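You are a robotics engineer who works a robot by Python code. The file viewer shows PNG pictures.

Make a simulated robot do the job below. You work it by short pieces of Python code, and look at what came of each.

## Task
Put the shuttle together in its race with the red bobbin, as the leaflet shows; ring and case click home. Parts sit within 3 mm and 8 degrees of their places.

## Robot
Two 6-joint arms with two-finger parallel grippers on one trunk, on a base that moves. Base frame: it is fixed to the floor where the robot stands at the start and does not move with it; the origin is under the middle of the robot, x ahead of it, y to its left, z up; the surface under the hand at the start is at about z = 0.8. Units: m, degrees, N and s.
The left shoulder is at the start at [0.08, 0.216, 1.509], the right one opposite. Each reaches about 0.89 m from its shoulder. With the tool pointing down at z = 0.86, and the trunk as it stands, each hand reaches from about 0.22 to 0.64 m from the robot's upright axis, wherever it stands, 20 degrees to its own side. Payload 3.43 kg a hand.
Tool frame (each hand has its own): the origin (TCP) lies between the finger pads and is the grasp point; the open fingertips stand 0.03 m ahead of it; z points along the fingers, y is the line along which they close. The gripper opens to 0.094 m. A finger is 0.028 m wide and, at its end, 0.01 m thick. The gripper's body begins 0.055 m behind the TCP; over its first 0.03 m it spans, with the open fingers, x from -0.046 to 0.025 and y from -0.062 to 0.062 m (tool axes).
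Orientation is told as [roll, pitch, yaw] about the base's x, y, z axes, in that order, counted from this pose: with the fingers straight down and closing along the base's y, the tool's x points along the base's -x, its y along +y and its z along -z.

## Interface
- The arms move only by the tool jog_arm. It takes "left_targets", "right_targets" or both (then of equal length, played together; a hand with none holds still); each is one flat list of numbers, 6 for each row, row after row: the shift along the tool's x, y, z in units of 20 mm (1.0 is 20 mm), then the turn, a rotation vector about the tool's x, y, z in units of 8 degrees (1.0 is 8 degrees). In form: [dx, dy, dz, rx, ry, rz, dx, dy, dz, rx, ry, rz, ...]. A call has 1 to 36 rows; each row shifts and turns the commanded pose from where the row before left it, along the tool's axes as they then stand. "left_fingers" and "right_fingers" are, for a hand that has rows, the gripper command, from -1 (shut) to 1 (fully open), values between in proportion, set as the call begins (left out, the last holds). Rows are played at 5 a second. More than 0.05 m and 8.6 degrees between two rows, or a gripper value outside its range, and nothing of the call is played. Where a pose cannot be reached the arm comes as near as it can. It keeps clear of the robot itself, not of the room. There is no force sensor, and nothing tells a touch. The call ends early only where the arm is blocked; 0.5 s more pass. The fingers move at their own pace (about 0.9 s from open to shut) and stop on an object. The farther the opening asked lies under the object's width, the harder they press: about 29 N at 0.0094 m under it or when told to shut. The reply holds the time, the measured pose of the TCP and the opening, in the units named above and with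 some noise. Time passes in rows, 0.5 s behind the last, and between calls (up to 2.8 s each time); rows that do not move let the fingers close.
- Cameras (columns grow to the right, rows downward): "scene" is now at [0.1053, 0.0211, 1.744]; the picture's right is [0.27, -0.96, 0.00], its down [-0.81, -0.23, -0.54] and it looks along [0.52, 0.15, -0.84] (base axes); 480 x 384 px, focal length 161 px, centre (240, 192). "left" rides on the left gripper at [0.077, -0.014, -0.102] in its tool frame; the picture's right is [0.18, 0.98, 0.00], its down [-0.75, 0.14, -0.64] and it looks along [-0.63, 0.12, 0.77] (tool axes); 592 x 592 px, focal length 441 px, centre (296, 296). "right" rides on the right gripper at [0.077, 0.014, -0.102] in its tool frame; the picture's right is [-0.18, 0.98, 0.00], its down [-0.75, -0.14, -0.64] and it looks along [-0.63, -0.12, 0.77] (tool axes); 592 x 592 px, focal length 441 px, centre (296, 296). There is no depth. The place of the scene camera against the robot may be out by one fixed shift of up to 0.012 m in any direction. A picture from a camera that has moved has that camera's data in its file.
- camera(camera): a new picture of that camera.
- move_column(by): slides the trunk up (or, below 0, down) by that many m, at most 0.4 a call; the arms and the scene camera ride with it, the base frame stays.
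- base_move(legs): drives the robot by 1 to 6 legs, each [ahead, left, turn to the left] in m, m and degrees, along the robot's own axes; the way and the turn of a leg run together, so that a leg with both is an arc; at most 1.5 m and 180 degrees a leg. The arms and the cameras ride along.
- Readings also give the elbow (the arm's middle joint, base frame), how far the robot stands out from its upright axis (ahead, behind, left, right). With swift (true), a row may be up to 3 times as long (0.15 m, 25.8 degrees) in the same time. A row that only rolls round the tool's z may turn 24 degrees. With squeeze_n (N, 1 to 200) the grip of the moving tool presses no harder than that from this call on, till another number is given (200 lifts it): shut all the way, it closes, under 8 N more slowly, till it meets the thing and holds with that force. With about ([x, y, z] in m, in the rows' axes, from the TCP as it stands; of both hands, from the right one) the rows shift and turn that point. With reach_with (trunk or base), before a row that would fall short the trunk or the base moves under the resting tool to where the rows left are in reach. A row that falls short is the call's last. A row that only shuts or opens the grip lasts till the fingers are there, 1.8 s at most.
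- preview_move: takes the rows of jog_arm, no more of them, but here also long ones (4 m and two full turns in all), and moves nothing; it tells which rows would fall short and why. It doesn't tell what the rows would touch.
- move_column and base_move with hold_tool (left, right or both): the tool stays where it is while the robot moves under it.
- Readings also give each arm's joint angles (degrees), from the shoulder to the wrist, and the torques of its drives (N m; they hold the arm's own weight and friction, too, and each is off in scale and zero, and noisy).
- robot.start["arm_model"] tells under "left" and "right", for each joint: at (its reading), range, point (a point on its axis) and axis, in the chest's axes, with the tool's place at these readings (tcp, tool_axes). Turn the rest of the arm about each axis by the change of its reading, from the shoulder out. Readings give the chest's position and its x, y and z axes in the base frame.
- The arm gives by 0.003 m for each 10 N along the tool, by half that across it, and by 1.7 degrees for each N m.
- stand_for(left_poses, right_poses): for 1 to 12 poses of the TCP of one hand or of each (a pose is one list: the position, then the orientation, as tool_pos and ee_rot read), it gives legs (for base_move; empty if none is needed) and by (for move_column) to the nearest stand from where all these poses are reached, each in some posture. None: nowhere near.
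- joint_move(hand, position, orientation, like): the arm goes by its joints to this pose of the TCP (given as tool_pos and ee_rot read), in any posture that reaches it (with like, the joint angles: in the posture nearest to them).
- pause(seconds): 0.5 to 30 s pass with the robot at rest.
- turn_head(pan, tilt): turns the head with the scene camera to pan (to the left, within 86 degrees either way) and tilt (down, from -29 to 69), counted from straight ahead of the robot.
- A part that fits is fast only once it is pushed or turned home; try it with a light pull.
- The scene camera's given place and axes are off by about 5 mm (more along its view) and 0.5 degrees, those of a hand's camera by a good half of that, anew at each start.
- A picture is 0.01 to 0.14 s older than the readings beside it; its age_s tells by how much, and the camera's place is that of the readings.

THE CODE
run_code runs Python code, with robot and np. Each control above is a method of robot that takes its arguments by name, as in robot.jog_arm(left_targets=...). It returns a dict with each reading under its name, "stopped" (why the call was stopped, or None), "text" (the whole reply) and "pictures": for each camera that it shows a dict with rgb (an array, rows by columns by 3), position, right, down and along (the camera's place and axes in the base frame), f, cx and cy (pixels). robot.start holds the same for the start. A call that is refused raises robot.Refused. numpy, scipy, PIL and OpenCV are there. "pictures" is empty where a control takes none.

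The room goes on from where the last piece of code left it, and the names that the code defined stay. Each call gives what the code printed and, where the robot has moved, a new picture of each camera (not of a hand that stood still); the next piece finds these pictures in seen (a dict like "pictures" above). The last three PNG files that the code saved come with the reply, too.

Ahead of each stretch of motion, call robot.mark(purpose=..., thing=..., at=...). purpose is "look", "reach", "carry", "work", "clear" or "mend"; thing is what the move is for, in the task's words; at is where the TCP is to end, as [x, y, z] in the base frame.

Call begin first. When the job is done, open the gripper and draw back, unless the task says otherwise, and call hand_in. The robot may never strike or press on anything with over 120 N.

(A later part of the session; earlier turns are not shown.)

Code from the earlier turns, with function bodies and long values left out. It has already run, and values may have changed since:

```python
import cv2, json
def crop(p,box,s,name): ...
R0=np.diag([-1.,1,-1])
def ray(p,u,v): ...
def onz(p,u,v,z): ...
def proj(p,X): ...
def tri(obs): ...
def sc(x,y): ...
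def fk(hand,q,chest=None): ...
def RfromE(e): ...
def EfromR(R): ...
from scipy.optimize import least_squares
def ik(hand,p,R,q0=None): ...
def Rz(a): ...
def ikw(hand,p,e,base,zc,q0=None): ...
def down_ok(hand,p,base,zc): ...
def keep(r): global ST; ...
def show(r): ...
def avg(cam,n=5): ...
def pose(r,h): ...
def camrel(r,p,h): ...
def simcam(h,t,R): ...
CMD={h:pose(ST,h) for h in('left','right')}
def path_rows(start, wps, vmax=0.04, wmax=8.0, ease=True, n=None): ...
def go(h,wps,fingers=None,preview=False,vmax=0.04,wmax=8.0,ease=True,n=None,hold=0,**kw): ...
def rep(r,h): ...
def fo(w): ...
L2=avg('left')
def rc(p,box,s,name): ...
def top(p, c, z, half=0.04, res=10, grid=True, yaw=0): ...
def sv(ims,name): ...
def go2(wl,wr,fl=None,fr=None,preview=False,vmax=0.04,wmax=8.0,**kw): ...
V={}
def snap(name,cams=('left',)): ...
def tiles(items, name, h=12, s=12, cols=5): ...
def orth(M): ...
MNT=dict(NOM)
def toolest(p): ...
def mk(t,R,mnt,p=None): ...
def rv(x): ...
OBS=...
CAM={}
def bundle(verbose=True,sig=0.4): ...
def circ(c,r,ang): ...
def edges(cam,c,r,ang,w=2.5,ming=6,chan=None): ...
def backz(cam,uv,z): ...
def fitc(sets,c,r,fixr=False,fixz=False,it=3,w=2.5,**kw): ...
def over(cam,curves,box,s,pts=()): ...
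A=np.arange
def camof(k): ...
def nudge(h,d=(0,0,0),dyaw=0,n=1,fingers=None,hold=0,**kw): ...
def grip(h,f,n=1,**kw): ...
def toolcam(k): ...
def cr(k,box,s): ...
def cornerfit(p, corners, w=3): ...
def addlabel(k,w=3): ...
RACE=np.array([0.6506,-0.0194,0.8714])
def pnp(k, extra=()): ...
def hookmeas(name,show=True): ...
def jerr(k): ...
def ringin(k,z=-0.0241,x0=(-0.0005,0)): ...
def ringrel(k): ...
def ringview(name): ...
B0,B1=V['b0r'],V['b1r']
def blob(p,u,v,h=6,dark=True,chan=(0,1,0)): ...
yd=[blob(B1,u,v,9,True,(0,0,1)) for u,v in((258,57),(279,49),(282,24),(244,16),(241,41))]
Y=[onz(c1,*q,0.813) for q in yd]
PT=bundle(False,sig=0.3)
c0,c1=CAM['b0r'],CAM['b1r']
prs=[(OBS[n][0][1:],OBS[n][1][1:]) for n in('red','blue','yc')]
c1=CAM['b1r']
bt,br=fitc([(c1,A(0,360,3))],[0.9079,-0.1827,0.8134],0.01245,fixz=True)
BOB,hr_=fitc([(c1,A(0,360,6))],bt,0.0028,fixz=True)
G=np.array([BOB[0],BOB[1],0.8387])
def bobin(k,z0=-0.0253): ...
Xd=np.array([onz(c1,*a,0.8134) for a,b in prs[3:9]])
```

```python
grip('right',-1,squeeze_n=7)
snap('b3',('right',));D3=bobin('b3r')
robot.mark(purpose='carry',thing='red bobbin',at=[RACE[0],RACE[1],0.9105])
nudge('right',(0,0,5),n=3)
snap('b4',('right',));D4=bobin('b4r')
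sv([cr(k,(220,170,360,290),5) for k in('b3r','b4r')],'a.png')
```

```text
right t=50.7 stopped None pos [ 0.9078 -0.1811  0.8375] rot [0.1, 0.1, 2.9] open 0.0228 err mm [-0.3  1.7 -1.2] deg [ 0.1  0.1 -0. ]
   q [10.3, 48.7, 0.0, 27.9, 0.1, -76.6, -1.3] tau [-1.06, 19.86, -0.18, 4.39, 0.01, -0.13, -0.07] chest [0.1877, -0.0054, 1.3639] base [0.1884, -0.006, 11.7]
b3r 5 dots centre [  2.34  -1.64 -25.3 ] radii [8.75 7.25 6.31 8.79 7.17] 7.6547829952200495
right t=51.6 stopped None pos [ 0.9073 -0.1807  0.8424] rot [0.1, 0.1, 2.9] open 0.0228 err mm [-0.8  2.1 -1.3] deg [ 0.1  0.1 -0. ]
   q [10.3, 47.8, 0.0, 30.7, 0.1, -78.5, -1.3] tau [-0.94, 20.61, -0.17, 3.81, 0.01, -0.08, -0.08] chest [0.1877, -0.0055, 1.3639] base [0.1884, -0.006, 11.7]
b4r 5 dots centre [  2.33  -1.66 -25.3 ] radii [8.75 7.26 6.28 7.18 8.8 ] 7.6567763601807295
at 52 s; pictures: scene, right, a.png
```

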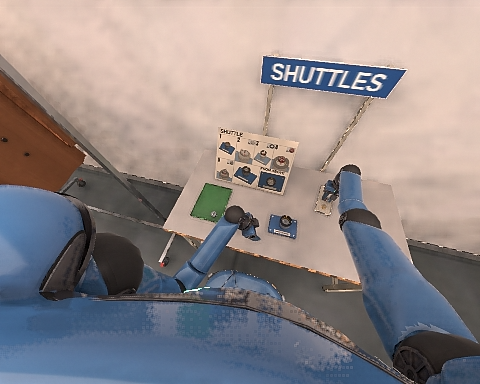

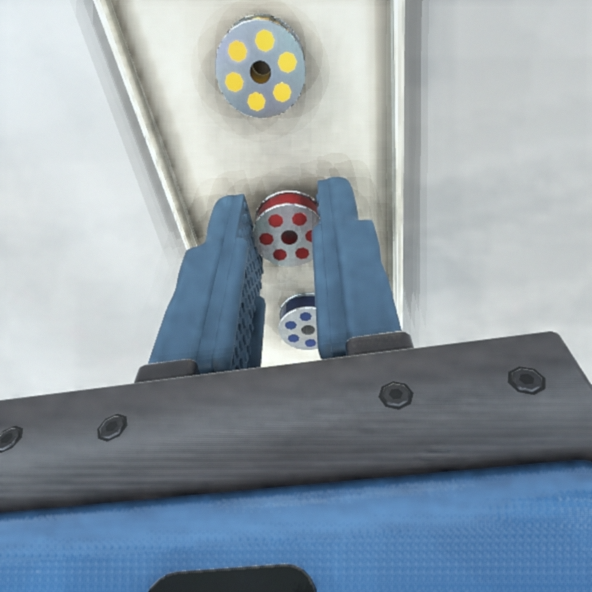

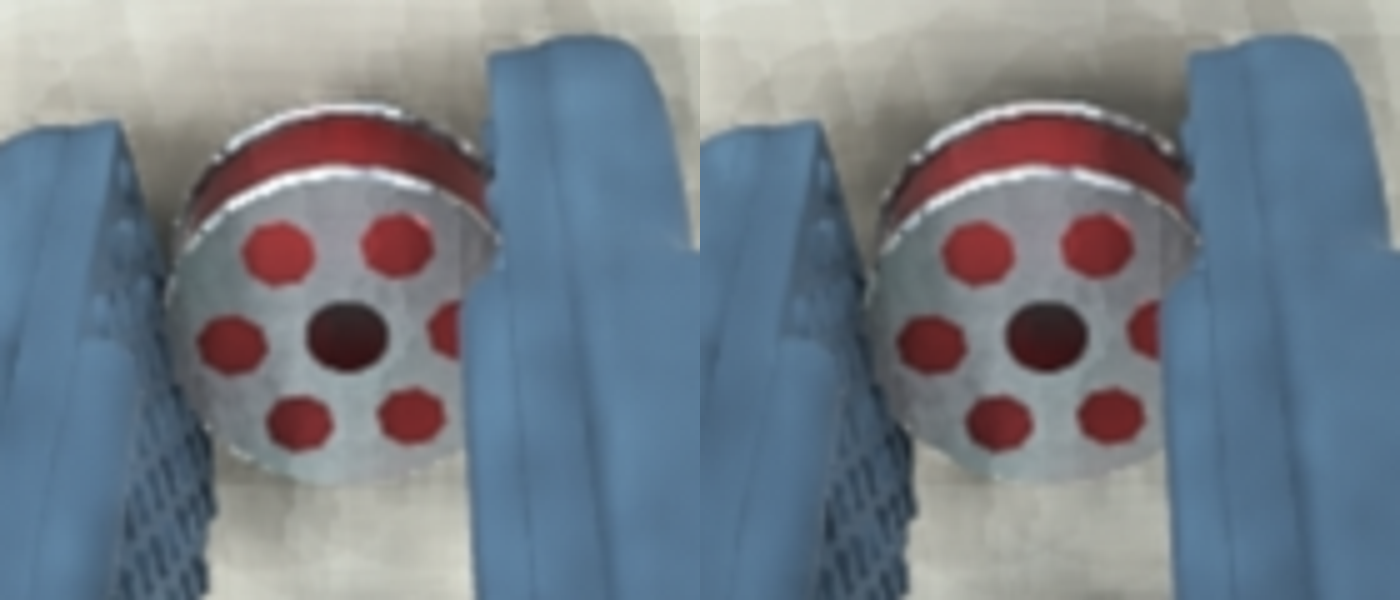

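```python
def bobpose(k,z0=-0.0248):
    # rigid fit of the dots (radius 7.805 mm, 60 degrees apart) in the tool frame
    tc=toolcam(k);p=V[k];u,v=proj(tc,[0.002,0,z0]);im=p['rgb'].astype(float);red=im[...,0]/(im[...,1]+im[...,2]+20)
    box=(int(u)-36,int(v)-26,int(u)+36,int(v)+28);w=red[box[1]:box[3],box[0]:box[2]];th=(np.percentile(w,95)+np.median(w))/2
    n,l,st,ce=cv2.connectedComponentsWithStats((w>th).astype(np.uint8))
    D=np.array([ce[i]+box[:2]+.5 for i in range(1,n) if 85<st[i,4]<230 and 11<=st[i,2]<20])
    X=backz(tc,D,z0)[:,:2]-[0.002,0];rr=np.linalg.norm(X,axis=1);D=D[rr>0.005];X=X[rr>0.005]
    a=np.degrees(np.arctan2(X[:,1],X[:,0]));a0=np.degrees(np.angle(np.exp(6j*np.radians(a)).mean()))/6;j=np.round((a-a0)/60)
    def f(x):
        Q=circ([0,0,0.],0.007805,x[3]+60*j)@rv(np.radians([x[4],x[5],0])).T+x[:3]*1e-3;return np.r_[np.ravel(proj(tc,Q)-D)/.1,x[4:]/3]
    s=least_squares(f,[2,0,z0*1e3,a0,0,0]);print(k,len(D),'bobbin in tool',s.x.round(2),'rms',np.std(s.fun[:-2]*.1).round(2));return s.x
bobpose('b2r');bobpose('b3r');bobpose('b4r')
r=keep(robot.move_column(by=0.145))
for h in CMD:CMD[h]=(CMD[h][0]+[0,0,0.145],CMD[h][1]);rep(r,h)
snap('b5',('left','right'));bx=bobpose('b5r')
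cl=pnp('b5l');crop(V['b5l'],(245,180,355,280),9,'a.png')
```

```text
b2r 6 bobbin in tool [  1.68   0.43 -25.28  18.05  -0.06  -0.04] rms 0.07
b3r 4 bobbin in tool [  1.68   0.11 -23.95  24.01   0.34   0.02] rms 0.03
b4r 4 bobbin in tool [  1.9    0.04 -24.3   24.03   0.53  -0.59] rms 0.01
left t=53.9 stopped None pos [0.5458 0.1016 1.0123] rot [-0.2, -24.1, -54.9] open 0.0717 err mm [0.8 1.6 0.3] deg [-0.2  0.1  0. ]
   q [-22.7, -11.0, 0.0, 117.1, 16.6, -88.6, -41.9] tau [0.24, 6.92, -0.32, 9.8, 0.3, 0.25, -0.03] chest [0.1878, -0.0062, 1.5097] base [0.1884, -0.006, 11.7]
right t=53.9 stopped None pos [ 0.9083 -0.1812  0.9878] rot [0.1, 0.1, 2.9] open 0.0228 err mm [ 0.2  1.6 -0.9] deg [ 0.1  0.1 -0. ]
   q [10.3, 48.2, 0.0, 29.8, 0.1, -78.1, -1.3] tau [-0.82, 19.61, -0.35, 4.41, 0.0, -0.16, -0.11] chest [0.1878, -0.0062, 1.5097] base [0.1884, -0.006, 11.7]
b5r 3 bobbin in tool [  1.89   0.01 -24.16  23.74   0.68  -1.75] rms 0.01
b5l tool [ 544.86  100.32 1011.46] [ -0.19 -24.02 -54.84] adj [ 0.26 -0.57 -0.24  0.03  0.01  0.01]
at 54 s; pictures: scene, right, left, a.png
```

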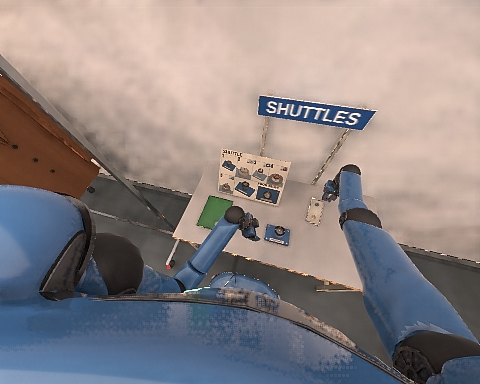

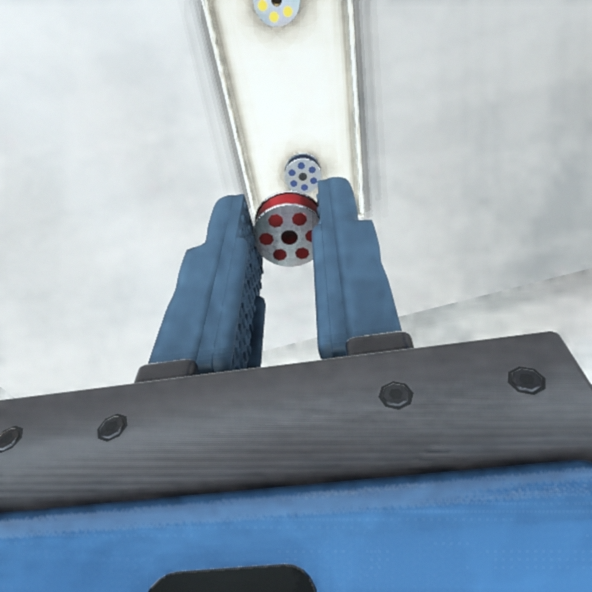

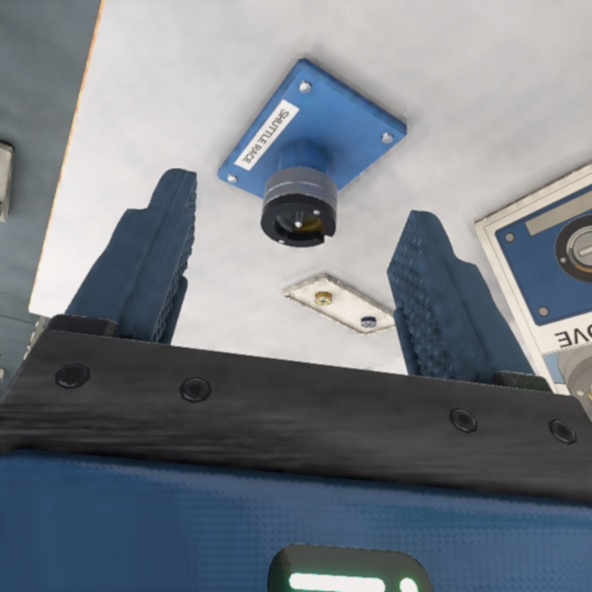

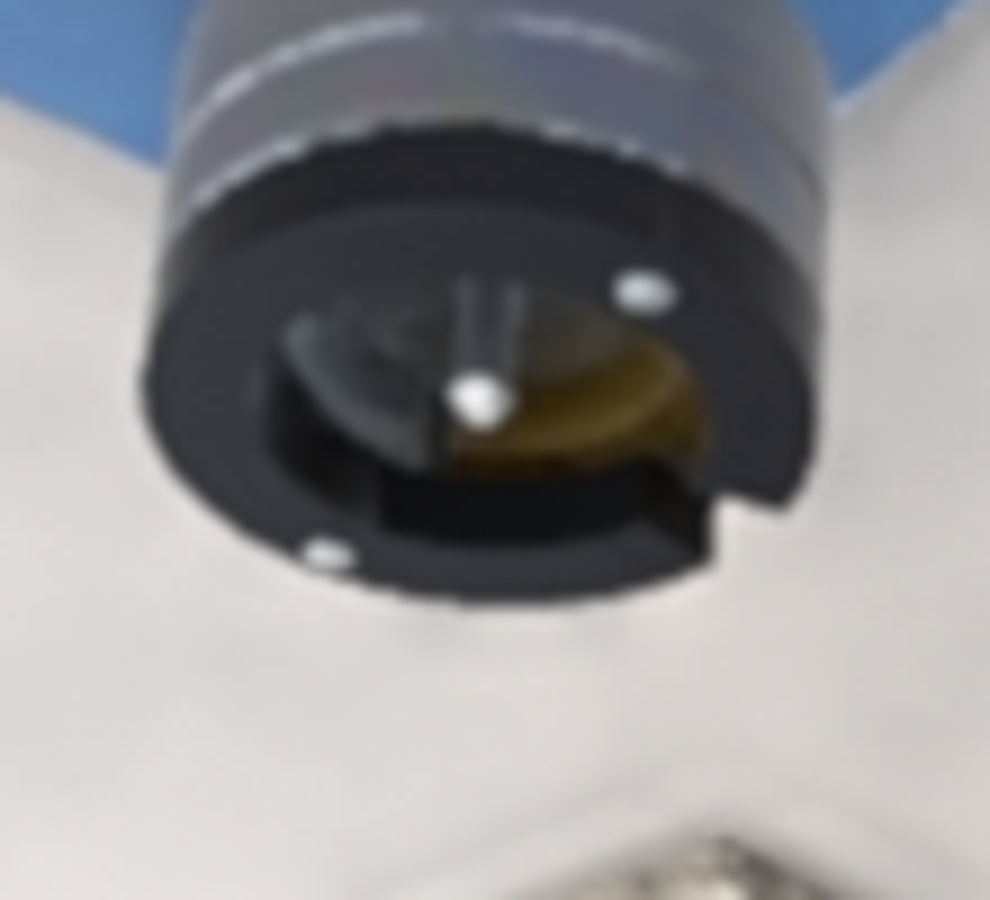

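```python
pnp('r1r')
ST_,res=tri([(CAM['i6l'],300.8,232.4),(CAM['r7l'],305,229.2),(CAM['r1r'],299.3,242),(CAM['b5l'],298.7,225.8)]);print(ST_,res)
sv([over(CAM[k],[(circ(ST_,.0013,A(0,360,30.)),'red'),(circ(ST_-[0,0,.002],.0024,A(0,360,20.)),'lime'),(circ([ST_[0],ST_[1],0.8636],.0024,A(0,360,20.)),'yellow')],(int(u)-14,int(v)-28,int(u)+14,int(v)+12),14) for k in('i6l','r7l','r1r','b5l') for u,v in [proj(CAM[k],ST_)]],'b.png')
psi=10
off=Rz(psi)@np.array([0.0018,0.00005,0])
T=np.r_[ST_[:2]-off[:2],0.9195]
W=[([0.70,-0.05,0.95],[0,0,8.5]),([T[0]+0.003,T[1]-0.002,0.932],[0,0,psi]),(T,[0,0,psi])]
go('right',W,preview=True,vmax=0.025)
r=go('right',W,vmax=0.025)
snap('b6',('left','right'));bobpose('b6r');pnp('b6l');pnp('b6r')
sv([cr('b6r',(210,130,370,290),5),cr('b6l',(250,185,350,285),8)],'a.png')
```

```text
r1r tool [ 588.62 -168.73  979.53] [  0.06 -28.19  71.86] adj [-0.04  0.08 -0.11 -0.    0.   -0.01]
[ 0.6508 -0.0192  0.8784] [array([-0.4,  0.9]), array([-0.3, -0.2]), array([0.2, 0.2]), array([-0.1, -0.4])]
14 every row is in reach
right t=57.2 stopped None pos [ 0.6478 -0.0181  0.9183] rot [-0.2, -0.1, 10.3] open 0.0228 err mm [-1.2  1.4 -1.2] deg [-0.2 -0.1  0.3]
   q [-16.3, 4.4, 0.0, 87.7, -0.2, -92.0, 18.0] tau [-0.12, 9.91, -0.29, 4.4, 0.1, 0.03, -0.11] chest [0.1879, -0.0063, 1.5098] base [0.1884, -0.006, 11.7]
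b6r 4 bobbin in tool [  1.76   0.05 -24.08  23.98   0.16  -0.55] rms 0.03
b6l tool [ 545.54   99.7  1011.31] [ -0.17 -24.04 -54.82] adj [ 0.59 -0.54 -0.15  0.02 -0.01  0.03]
b6r tool [647.76 -19.42 919.96] [-0.21 -0.1  10.25] adj [-0.55 -0.77  0.51 -0.01  0.01 -0.06]
at 57 s; pictures: scene, right, b.png, a.png
```

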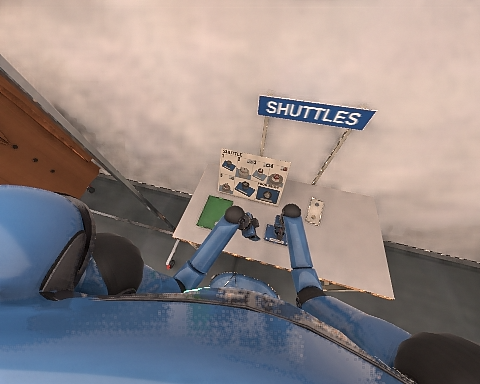

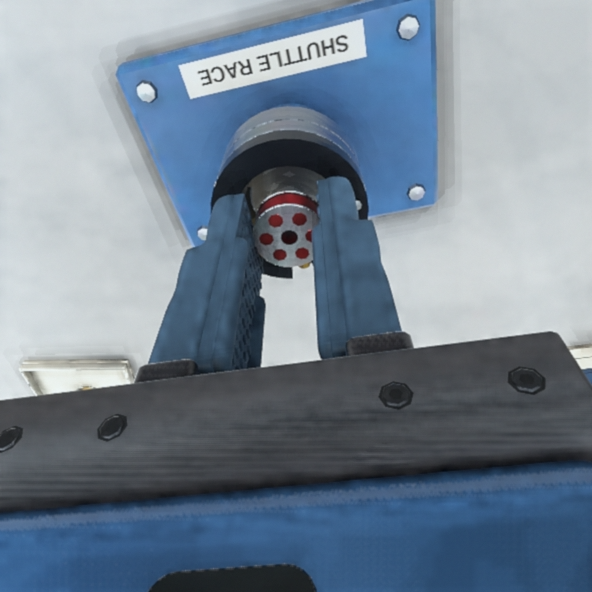

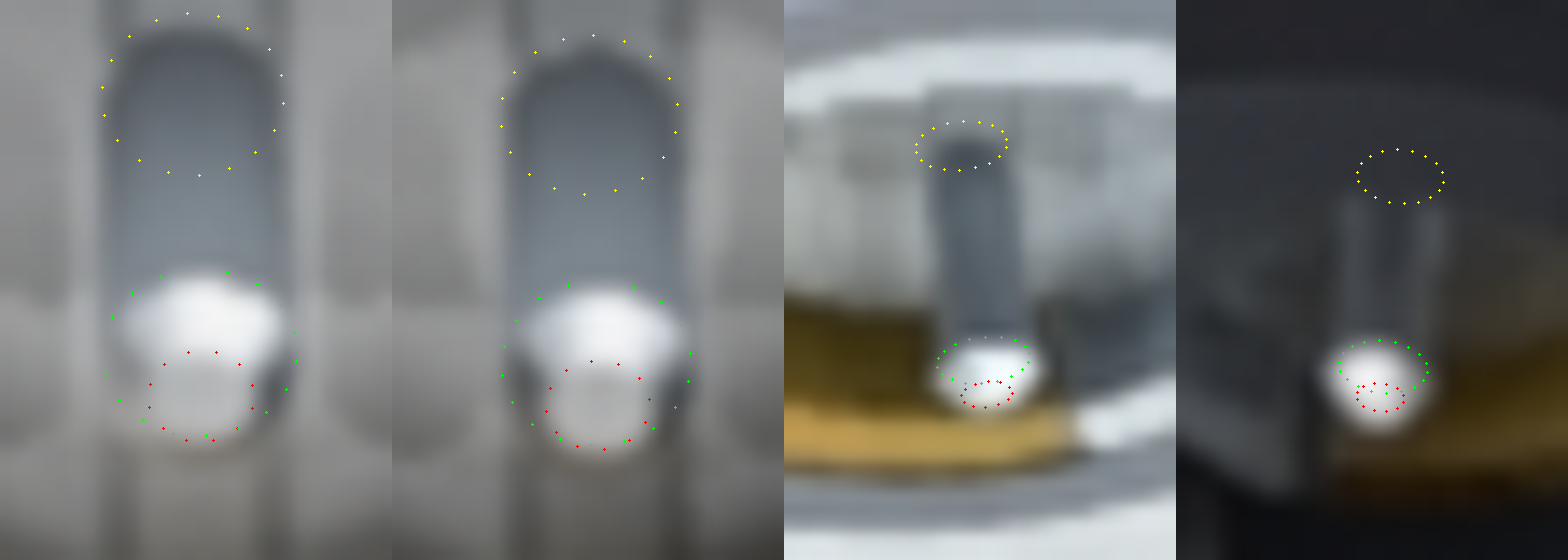

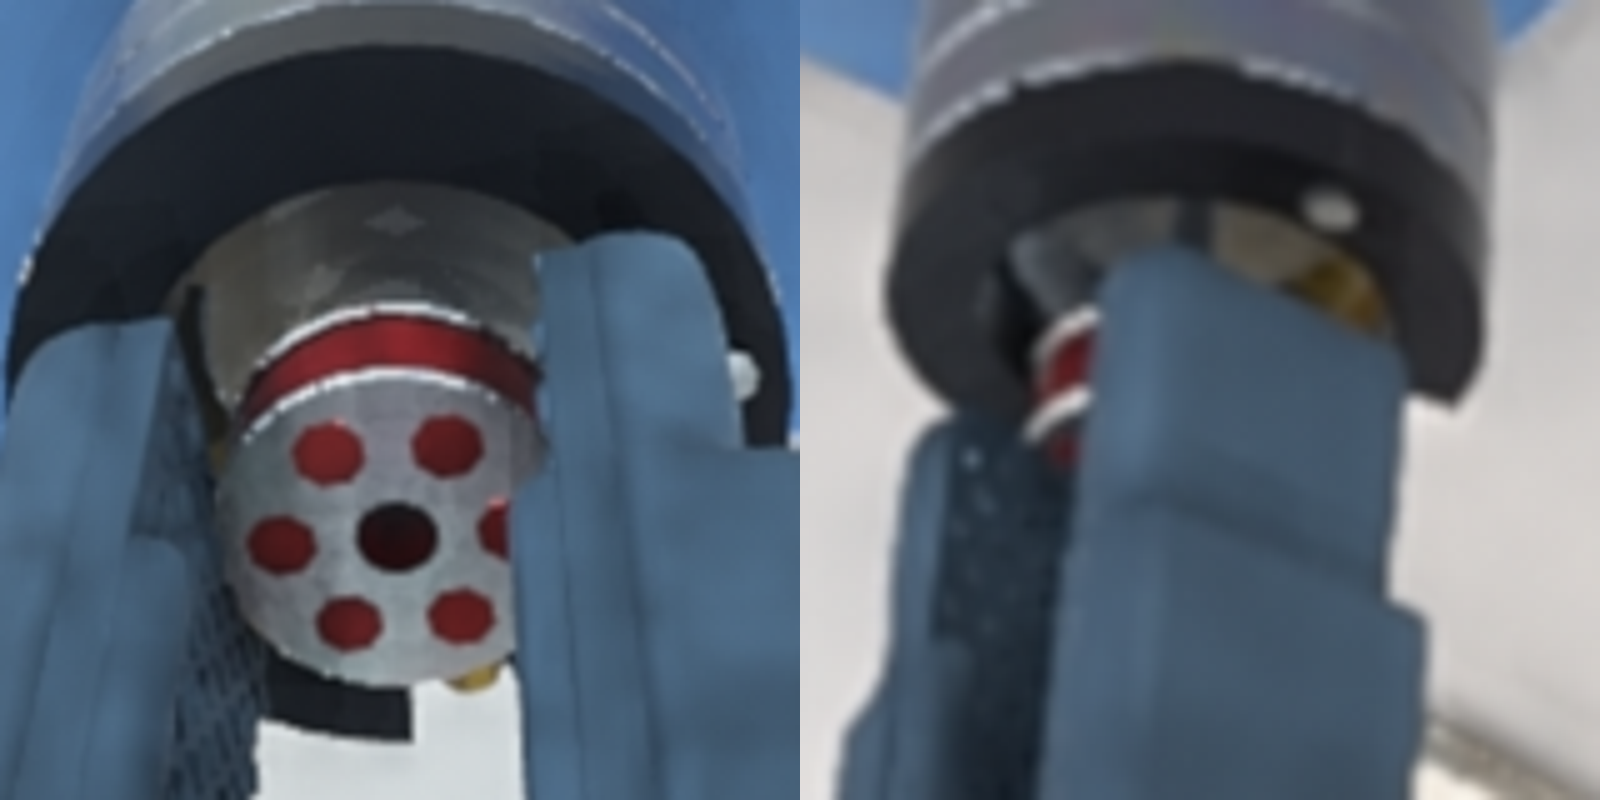

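```python
RT=np.array([RACE[0],RACE[1],0.8797])
for k,a in(('r7l',A(120,265,2)),('b6r',A(145,235,2))):fitc([(CAM[k],a)],RT,0.0193,fixz=True,fixr=True)
RTf,ri=fitc([(CAM['r7l'],A(120,265,2)),(CAM['b6r'],A(145,235,2)),(CAM['b5l'],A(60,200,3))],RT,0.0193)
STUD=np.array([0.65075,-0.01915,0.8785])
def bobrel(name):
    cr_,cl=CAM[name+'r'],CAM[name+'l'];x=np.array([1.76,0.05,-24.1])*1e-3
    Xt=cr_['t']+cr_['R']@R0@x;Xb=cr_['t']+cr_['R']@R0@(x-[0,0,0.0098])
    print('bobbin foot - stud tip',((Xb-STUD)*1e3).round(2),'tips over ring',(cr_['t'][2]-0.03-0.8797)*1e3)
    sv([over(c,[(circ(Xt,.01245,A(0,360,8.)),'lime'),(circ(Xb,.01245,A(0,360,8.)),'yellow'),(circ(RT,.0193,A(0,360,6.)),'cyan')],bx,s) for c,bx,s in((cr_,(210,130,370,290),5),(cl,(250,185,350,285),8))],'a.png')
bobrel('b6')
```

```text
c [650.51 -19.35 879.7 ] r 19.30 rms 0.12 [73]
c [650.7  -19.35 879.7 ] r 19.30 rms 0.06 [45]
c [650.76 -19.32 879.77] r 19.47 rms 0.29 [70, 45, 32]
bobbin foot - stud tip [-1.18 -0.02  7.57] tips over ring 10.263149733470645
at 57 s; pictures: a.png
```

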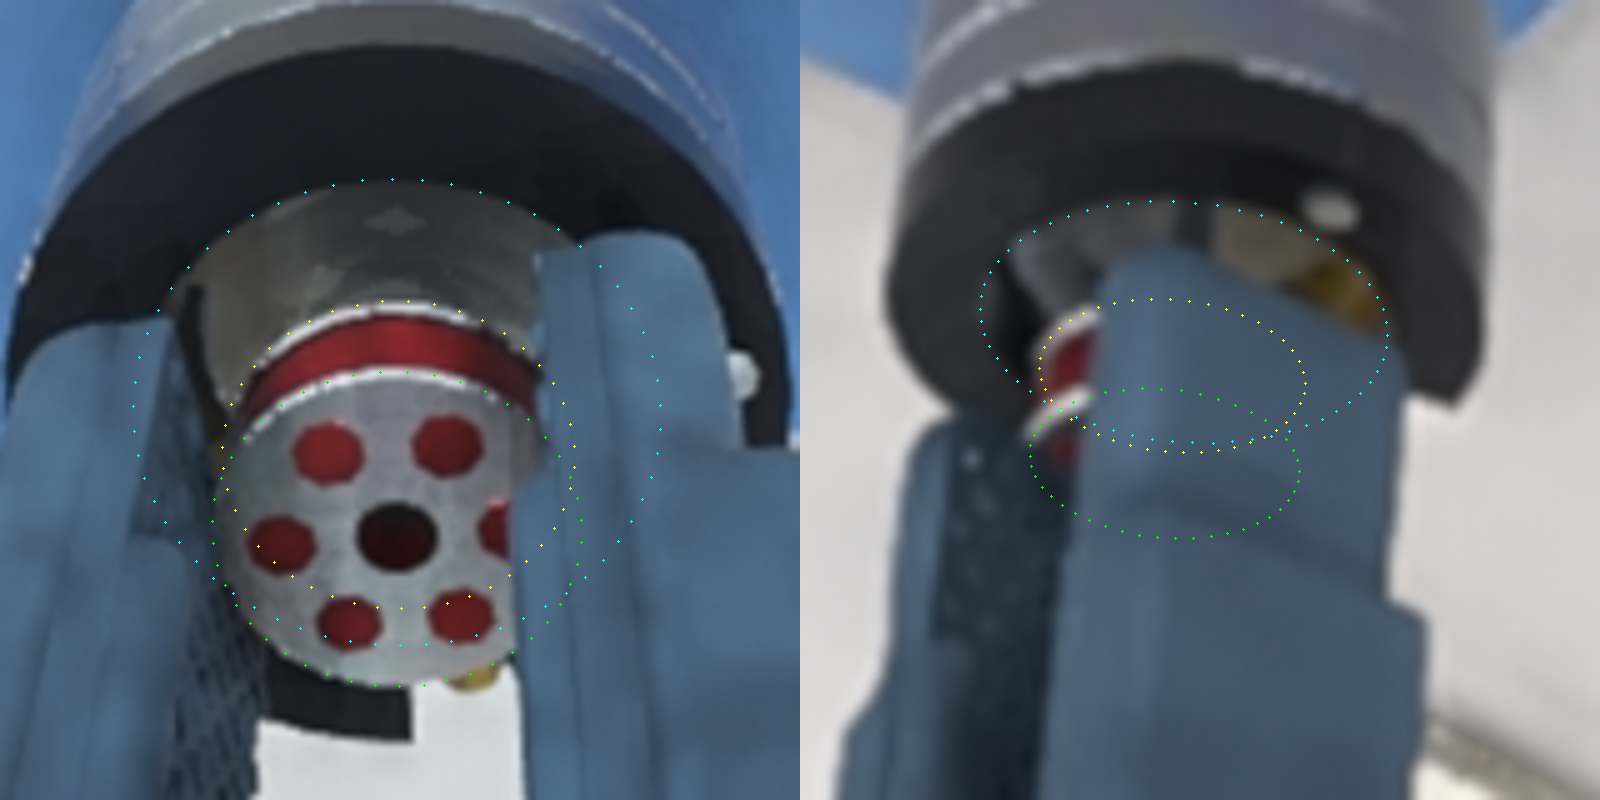

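```python
def bobview(name):
    snap(name,('left','right'));pnp(name+'l');pnp(name+'r');bobpose(name+'r');bobrel(name)
nudge('right',(1.0,0,-6.8),n=3)
bobview('b7')
```

```text
right t=58.2 stopped None pos [ 0.6484 -0.0181  0.9132] rot [-0.1, -0.1, 10.3] open 0.0228 err mm [-1.6  1.4  0.5] deg [-0.1 -0.1  0.3]
   q [-16.2, 4.5, 0.0, 86.3, -0.2, -90.7, 18.0] tau [-0.33, 10.25, -0.04, 4.5, -0.01, -0.03, -0.11] chest [0.1874, -0.0062, 1.5098] base [0.1884, -0.006, 11.7]
b7l tool [ 545.34   99.62 1011.41] [ -0.15 -24.03 -54.83] adj [-0.1  -0.07 -0.42  0.05  0.02  0.01]
b7r tool [647.94 -19.58 913.17] [-0.11 -0.13 10.25] adj [-0.43 -0.72  0.06 -0.01  0.   -0.06]
b7r 5 bobbin in tool [  1.79   0.06 -24.13  23.96   0.36  -0.24] rms 0.04
bobbin foot - stud tip [-1.   -0.12  0.77] tips over ring 3.468241280187745
at 58 s; pictures: scene, right, a.png
```

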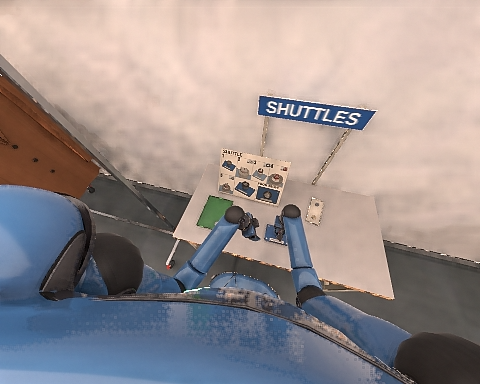

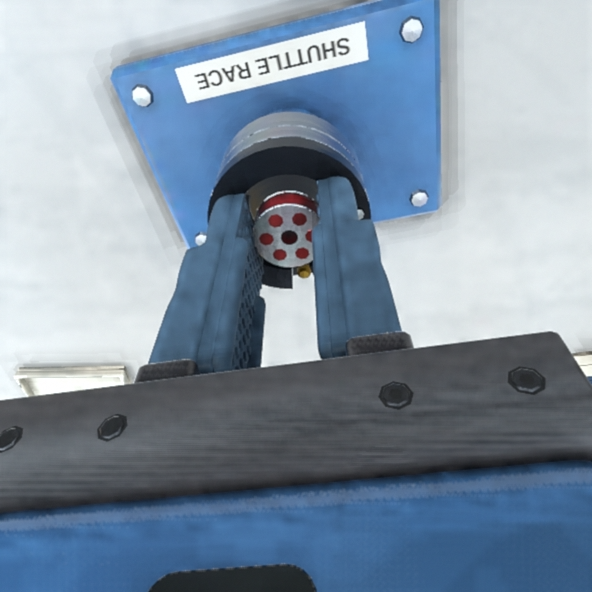

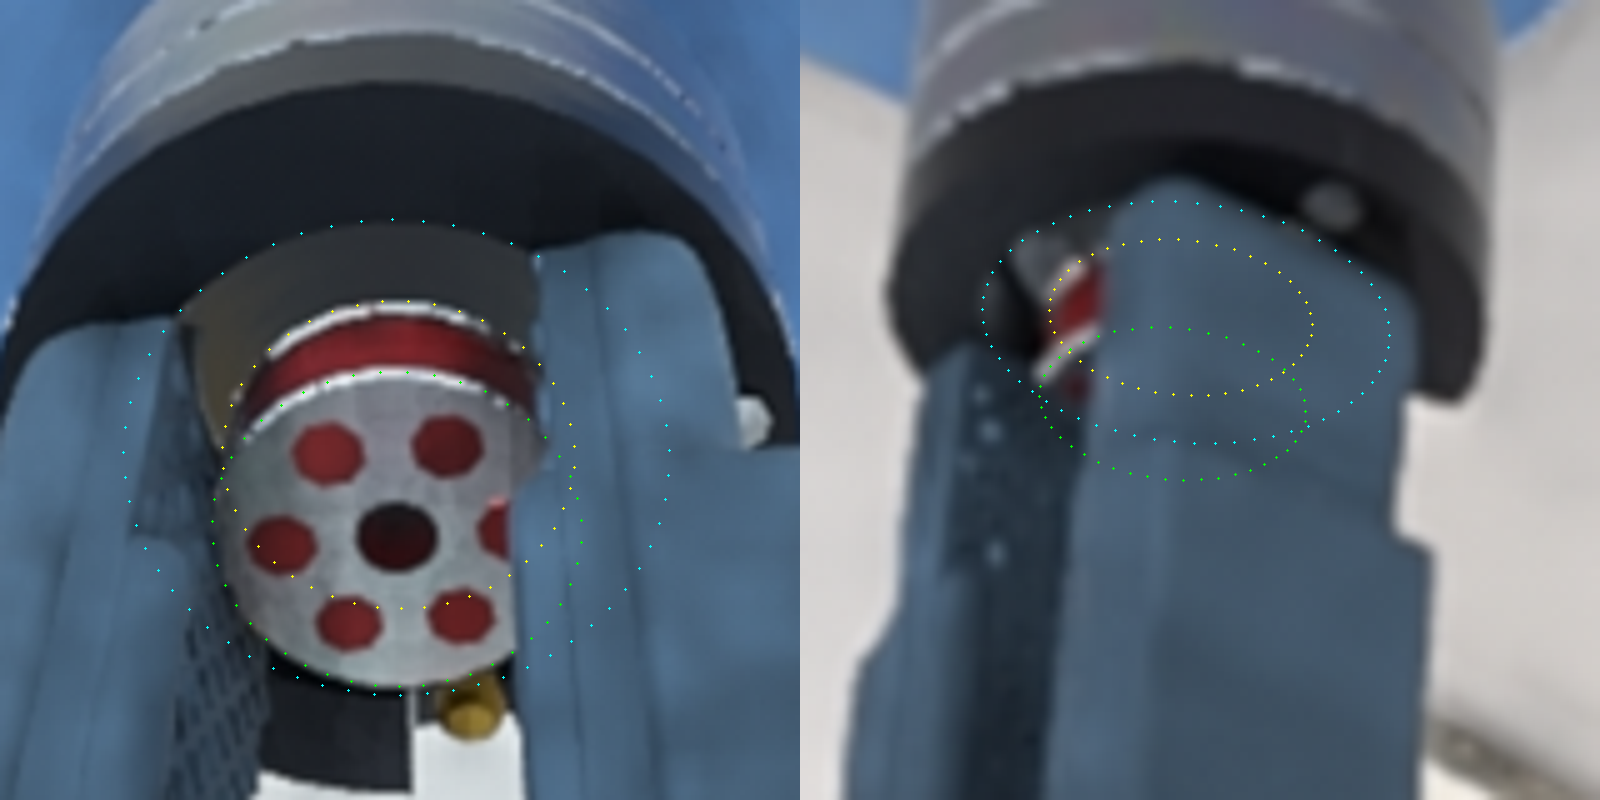

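```python
nudge('right',(1.1,0.15,-1.0),n=2)
bobview('b8')
```

```text
right t=59.0 stopped None pos [ 0.6502 -0.0188  0.9128] rot [-0.1, -0.1, 10.3] open 0.0228 err mm [-0.9  0.6  1.1] deg [-0.1 -0.1  0.3]
   q [-16.1, 4.8, 0.0, 85.9, -0.2, -90.6, 17.8] tau [-0.47, 10.47, -0.06, 4.3, 0.03, 0.04, -0.06] chest [0.1875, -0.0062, 1.5098] base [0.1884, -0.006, 11.7]
b8l tool [ 545.42   99.64 1011.43] [ -0.16 -24.04 -54.84] adj [-0.12 -0.05 -0.4   0.04  0.02  0.  ]
b8r tool [649.89 -19.91 912.5 ] [-0.15 -0.16 10.24] adj [-0.16 -0.86  0.47 -0.01  0.   -0.06]
b8r 4 bobbin in tool [  1.89   0.03 -24.27  23.93   0.55  -0.24] rms 0.03
bobbin foot - stud tip [ 0.97 -0.47  0.11] tips over ring 2.8013083085924873
at 59 s; pictures: scene, a.png
```

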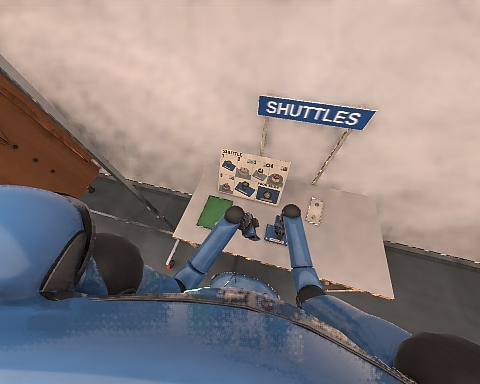

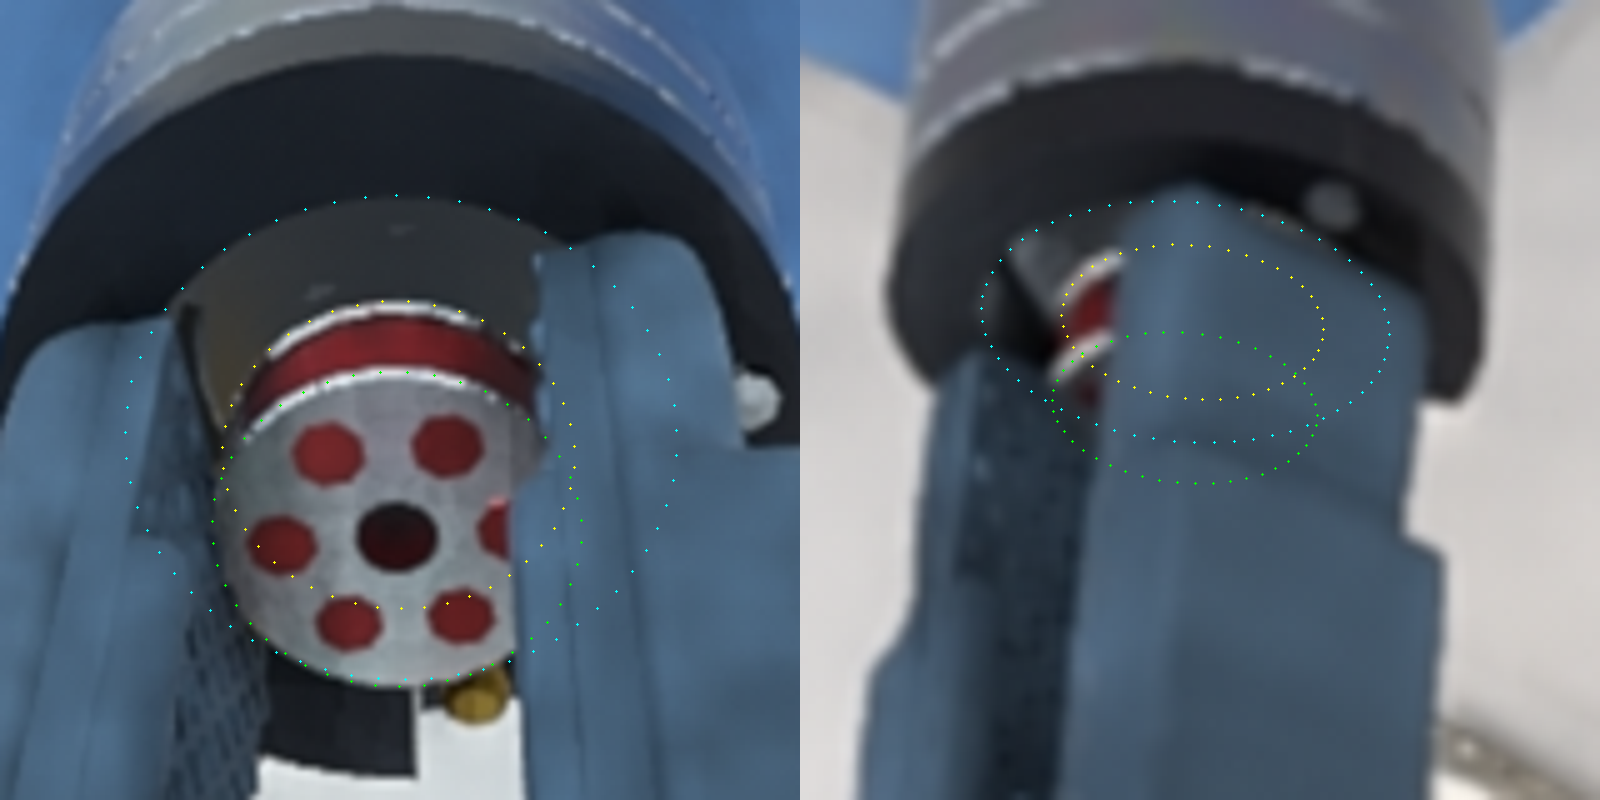

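```python
nudge('right',(-0.25,0.3,-2.6),n=2)
bobview('b9')
```

```text
right t=59.5 stopped None pos [ 0.6495 -0.0192  0.9096] rot [-0.1, -0.1, 10.3] open 0.0228 err mm [-1.4 -0.1  0.5] deg [-0.1 -0.1  0.3]
   q [-16.0, 4.9, 0.0, 85.4, -0.1, -90.2, 17.8] tau [-0.68, 9.68, -0.34, 3.78, -0.07, 0.22, -0.09] chest [0.1857, -0.006, 1.5088] base [0.1884, -0.006, 11.7]
b9l tool [ 545.29   99.67 1011.55] [ -0.15 -24.04 -54.84] adj [-0.04 -0.02 -0.38  0.04  0.02  0.  ]
b9r tool [650.1  -19.83 910.88] [-0.13 -0.11 10.25] adj [ 0.1  -0.16  0.74 -0.01  0.   -0.02]
b9r 4 bobbin in tool [  1.65   0.11 -23.88  23.71  -0.05   0.44] rms 0.05
bobbin foot - stud tip [ 1.15 -0.38 -1.52] tips over ring 1.1772888118632974
at 60 s; pictures: scene, a.png
```

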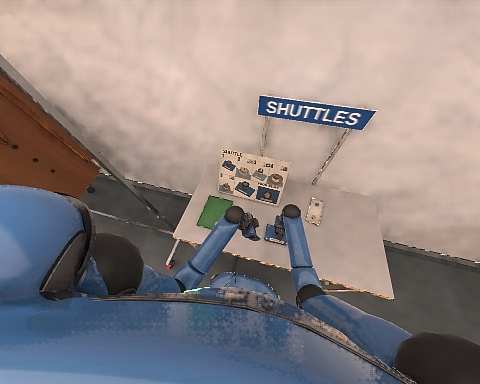

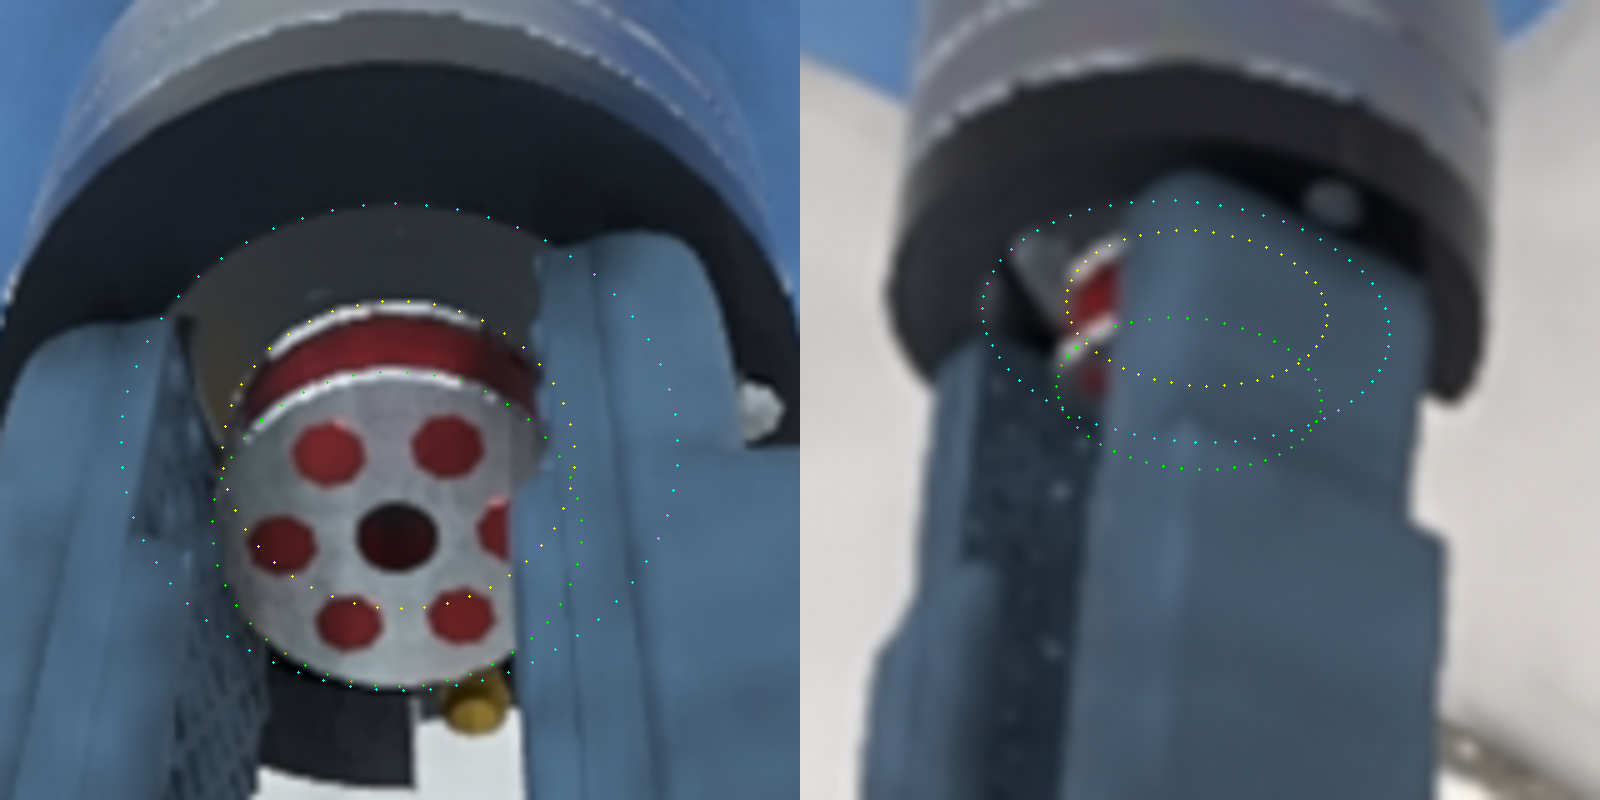

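```python
nudge('right',(-0.6,0.25,-0.2),n=1)
bobview('b10')
```

```text
right t=59.9 stopped None pos [ 0.6492 -0.0192  0.9094] rot [-0.2, -0.2, 10.2] open 0.0227 err mm [-1.1 -0.4  0.5] deg [-0.2 -0.2  0.2]
   q [-16.1, 4.8, 0.0, 85.5, -0.1, -90.1, 17.8] tau [-2.88, 7.67, -0.22, 3.76, 0.53, -0.29, -0.05] chest [0.1858, -0.0062, 1.5088] base [0.1884, -0.006, 11.7]
b10l tool [ 545.19   99.56 1011.5 ] [ -0.16 -24.04 -54.83] adj [-0.14  0.06 -0.33  0.03  0.02  0.01]
b10r tool [649.7  -19.73 910.46] [-0.16 -0.2  10.19] adj [ 0.02 -0.01  0.56 -0.    0.   -0.01]
b10r 4 bobbin in tool [  1.53   0.12 -23.64  23.81   0.26   0.54] rms 0.03
bobbin foot - stud tip [ 0.81 -0.29 -1.93] tips over ring 0.7600021527931489
at 60 s; pictures: scene, a.png
```

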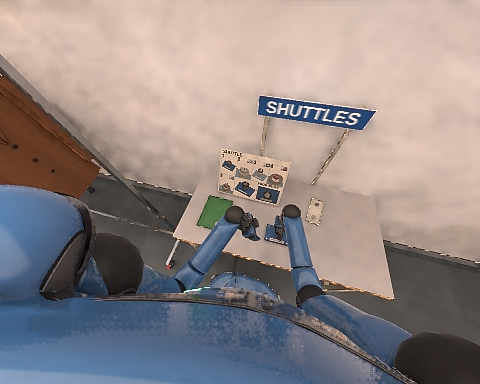

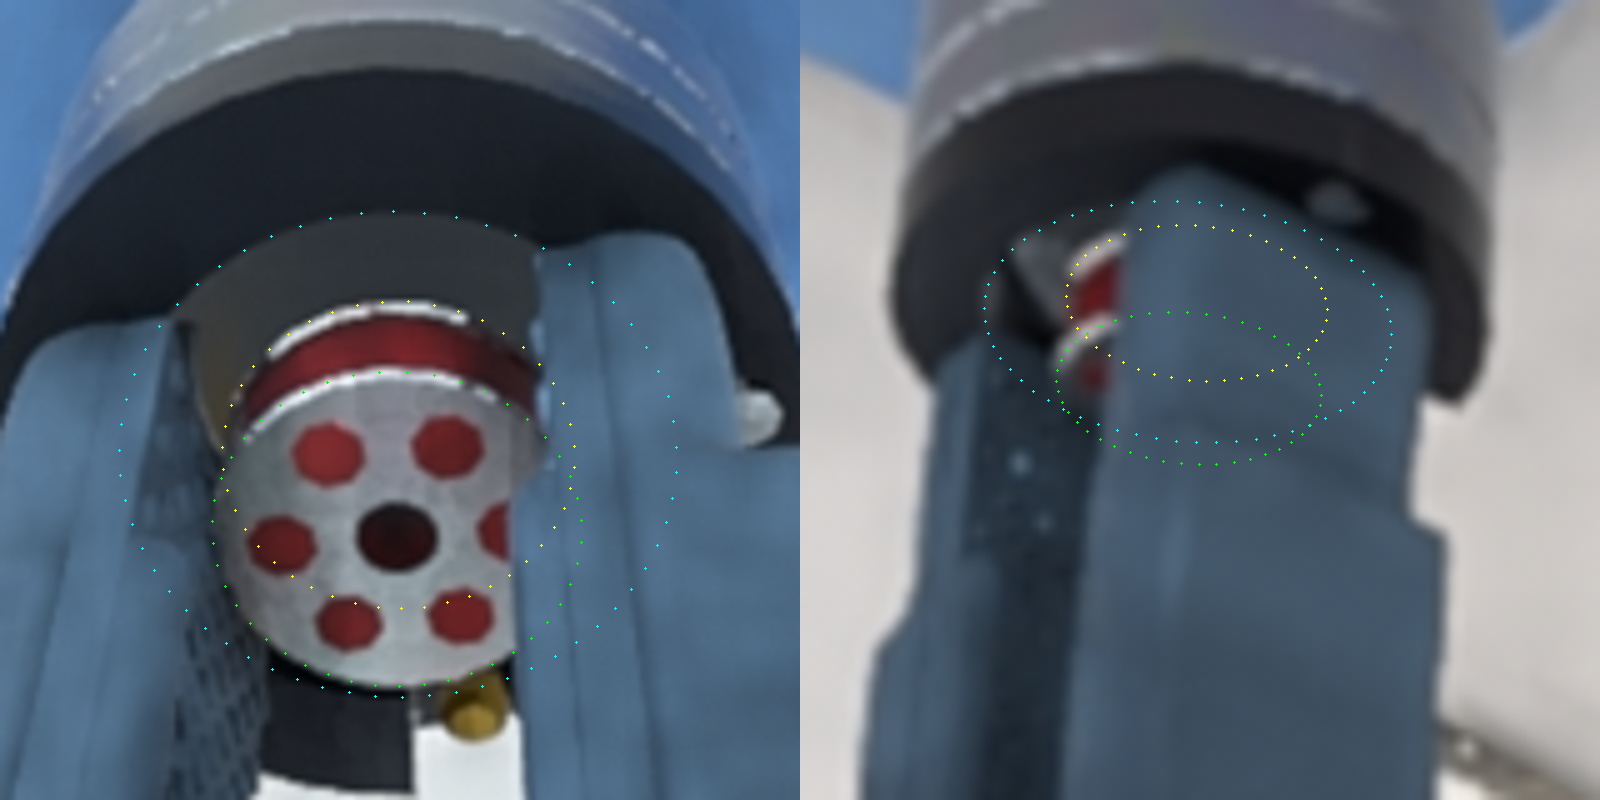

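```python
robot.mark(purpose='clear',thing='red bobbin',at=CMD['right'][0].tolist())
grip('right',fo(0.030))
snap('b11',('left','right'));pnp('b11l');pnp('b11r')
sv([cr('b11r',(210,130,370,290),5),cr('b11l',(250,185,350,285),8)],'a.png')
```

```text
right t=60.7 stopped None pos [ 0.6507 -0.0194  0.9112] rot [-0.1, -0.2, 10.2] open 0.0297 err mm [ 0.4 -0.6  2.3] deg [-0.1 -0.2  0.2]
   q [-16.0, 4.7, 0.0, 85.6, -0.1, -90.1, 17.8] tau [-1.02, 8.1, -0.13, 3.64, 0.09, -0.27, -0.07] chest [0.1858, -0.0061, 1.5088] base [0.1884, -0.0059, 11.7]
b11l tool [ 545.3    99.59 1011.44] [ -0.15 -24.04 -54.83] adj [-0.09 -0.06 -0.39  0.04  0.02  0.01]
b11r tool [649.29 -19.92 910.62] [-0.08 -0.22 10.21] adj [-1.01  0.13  0.15  0.    0.01 -0.02]
at 61 s; pictures: scene, right, a.png
```

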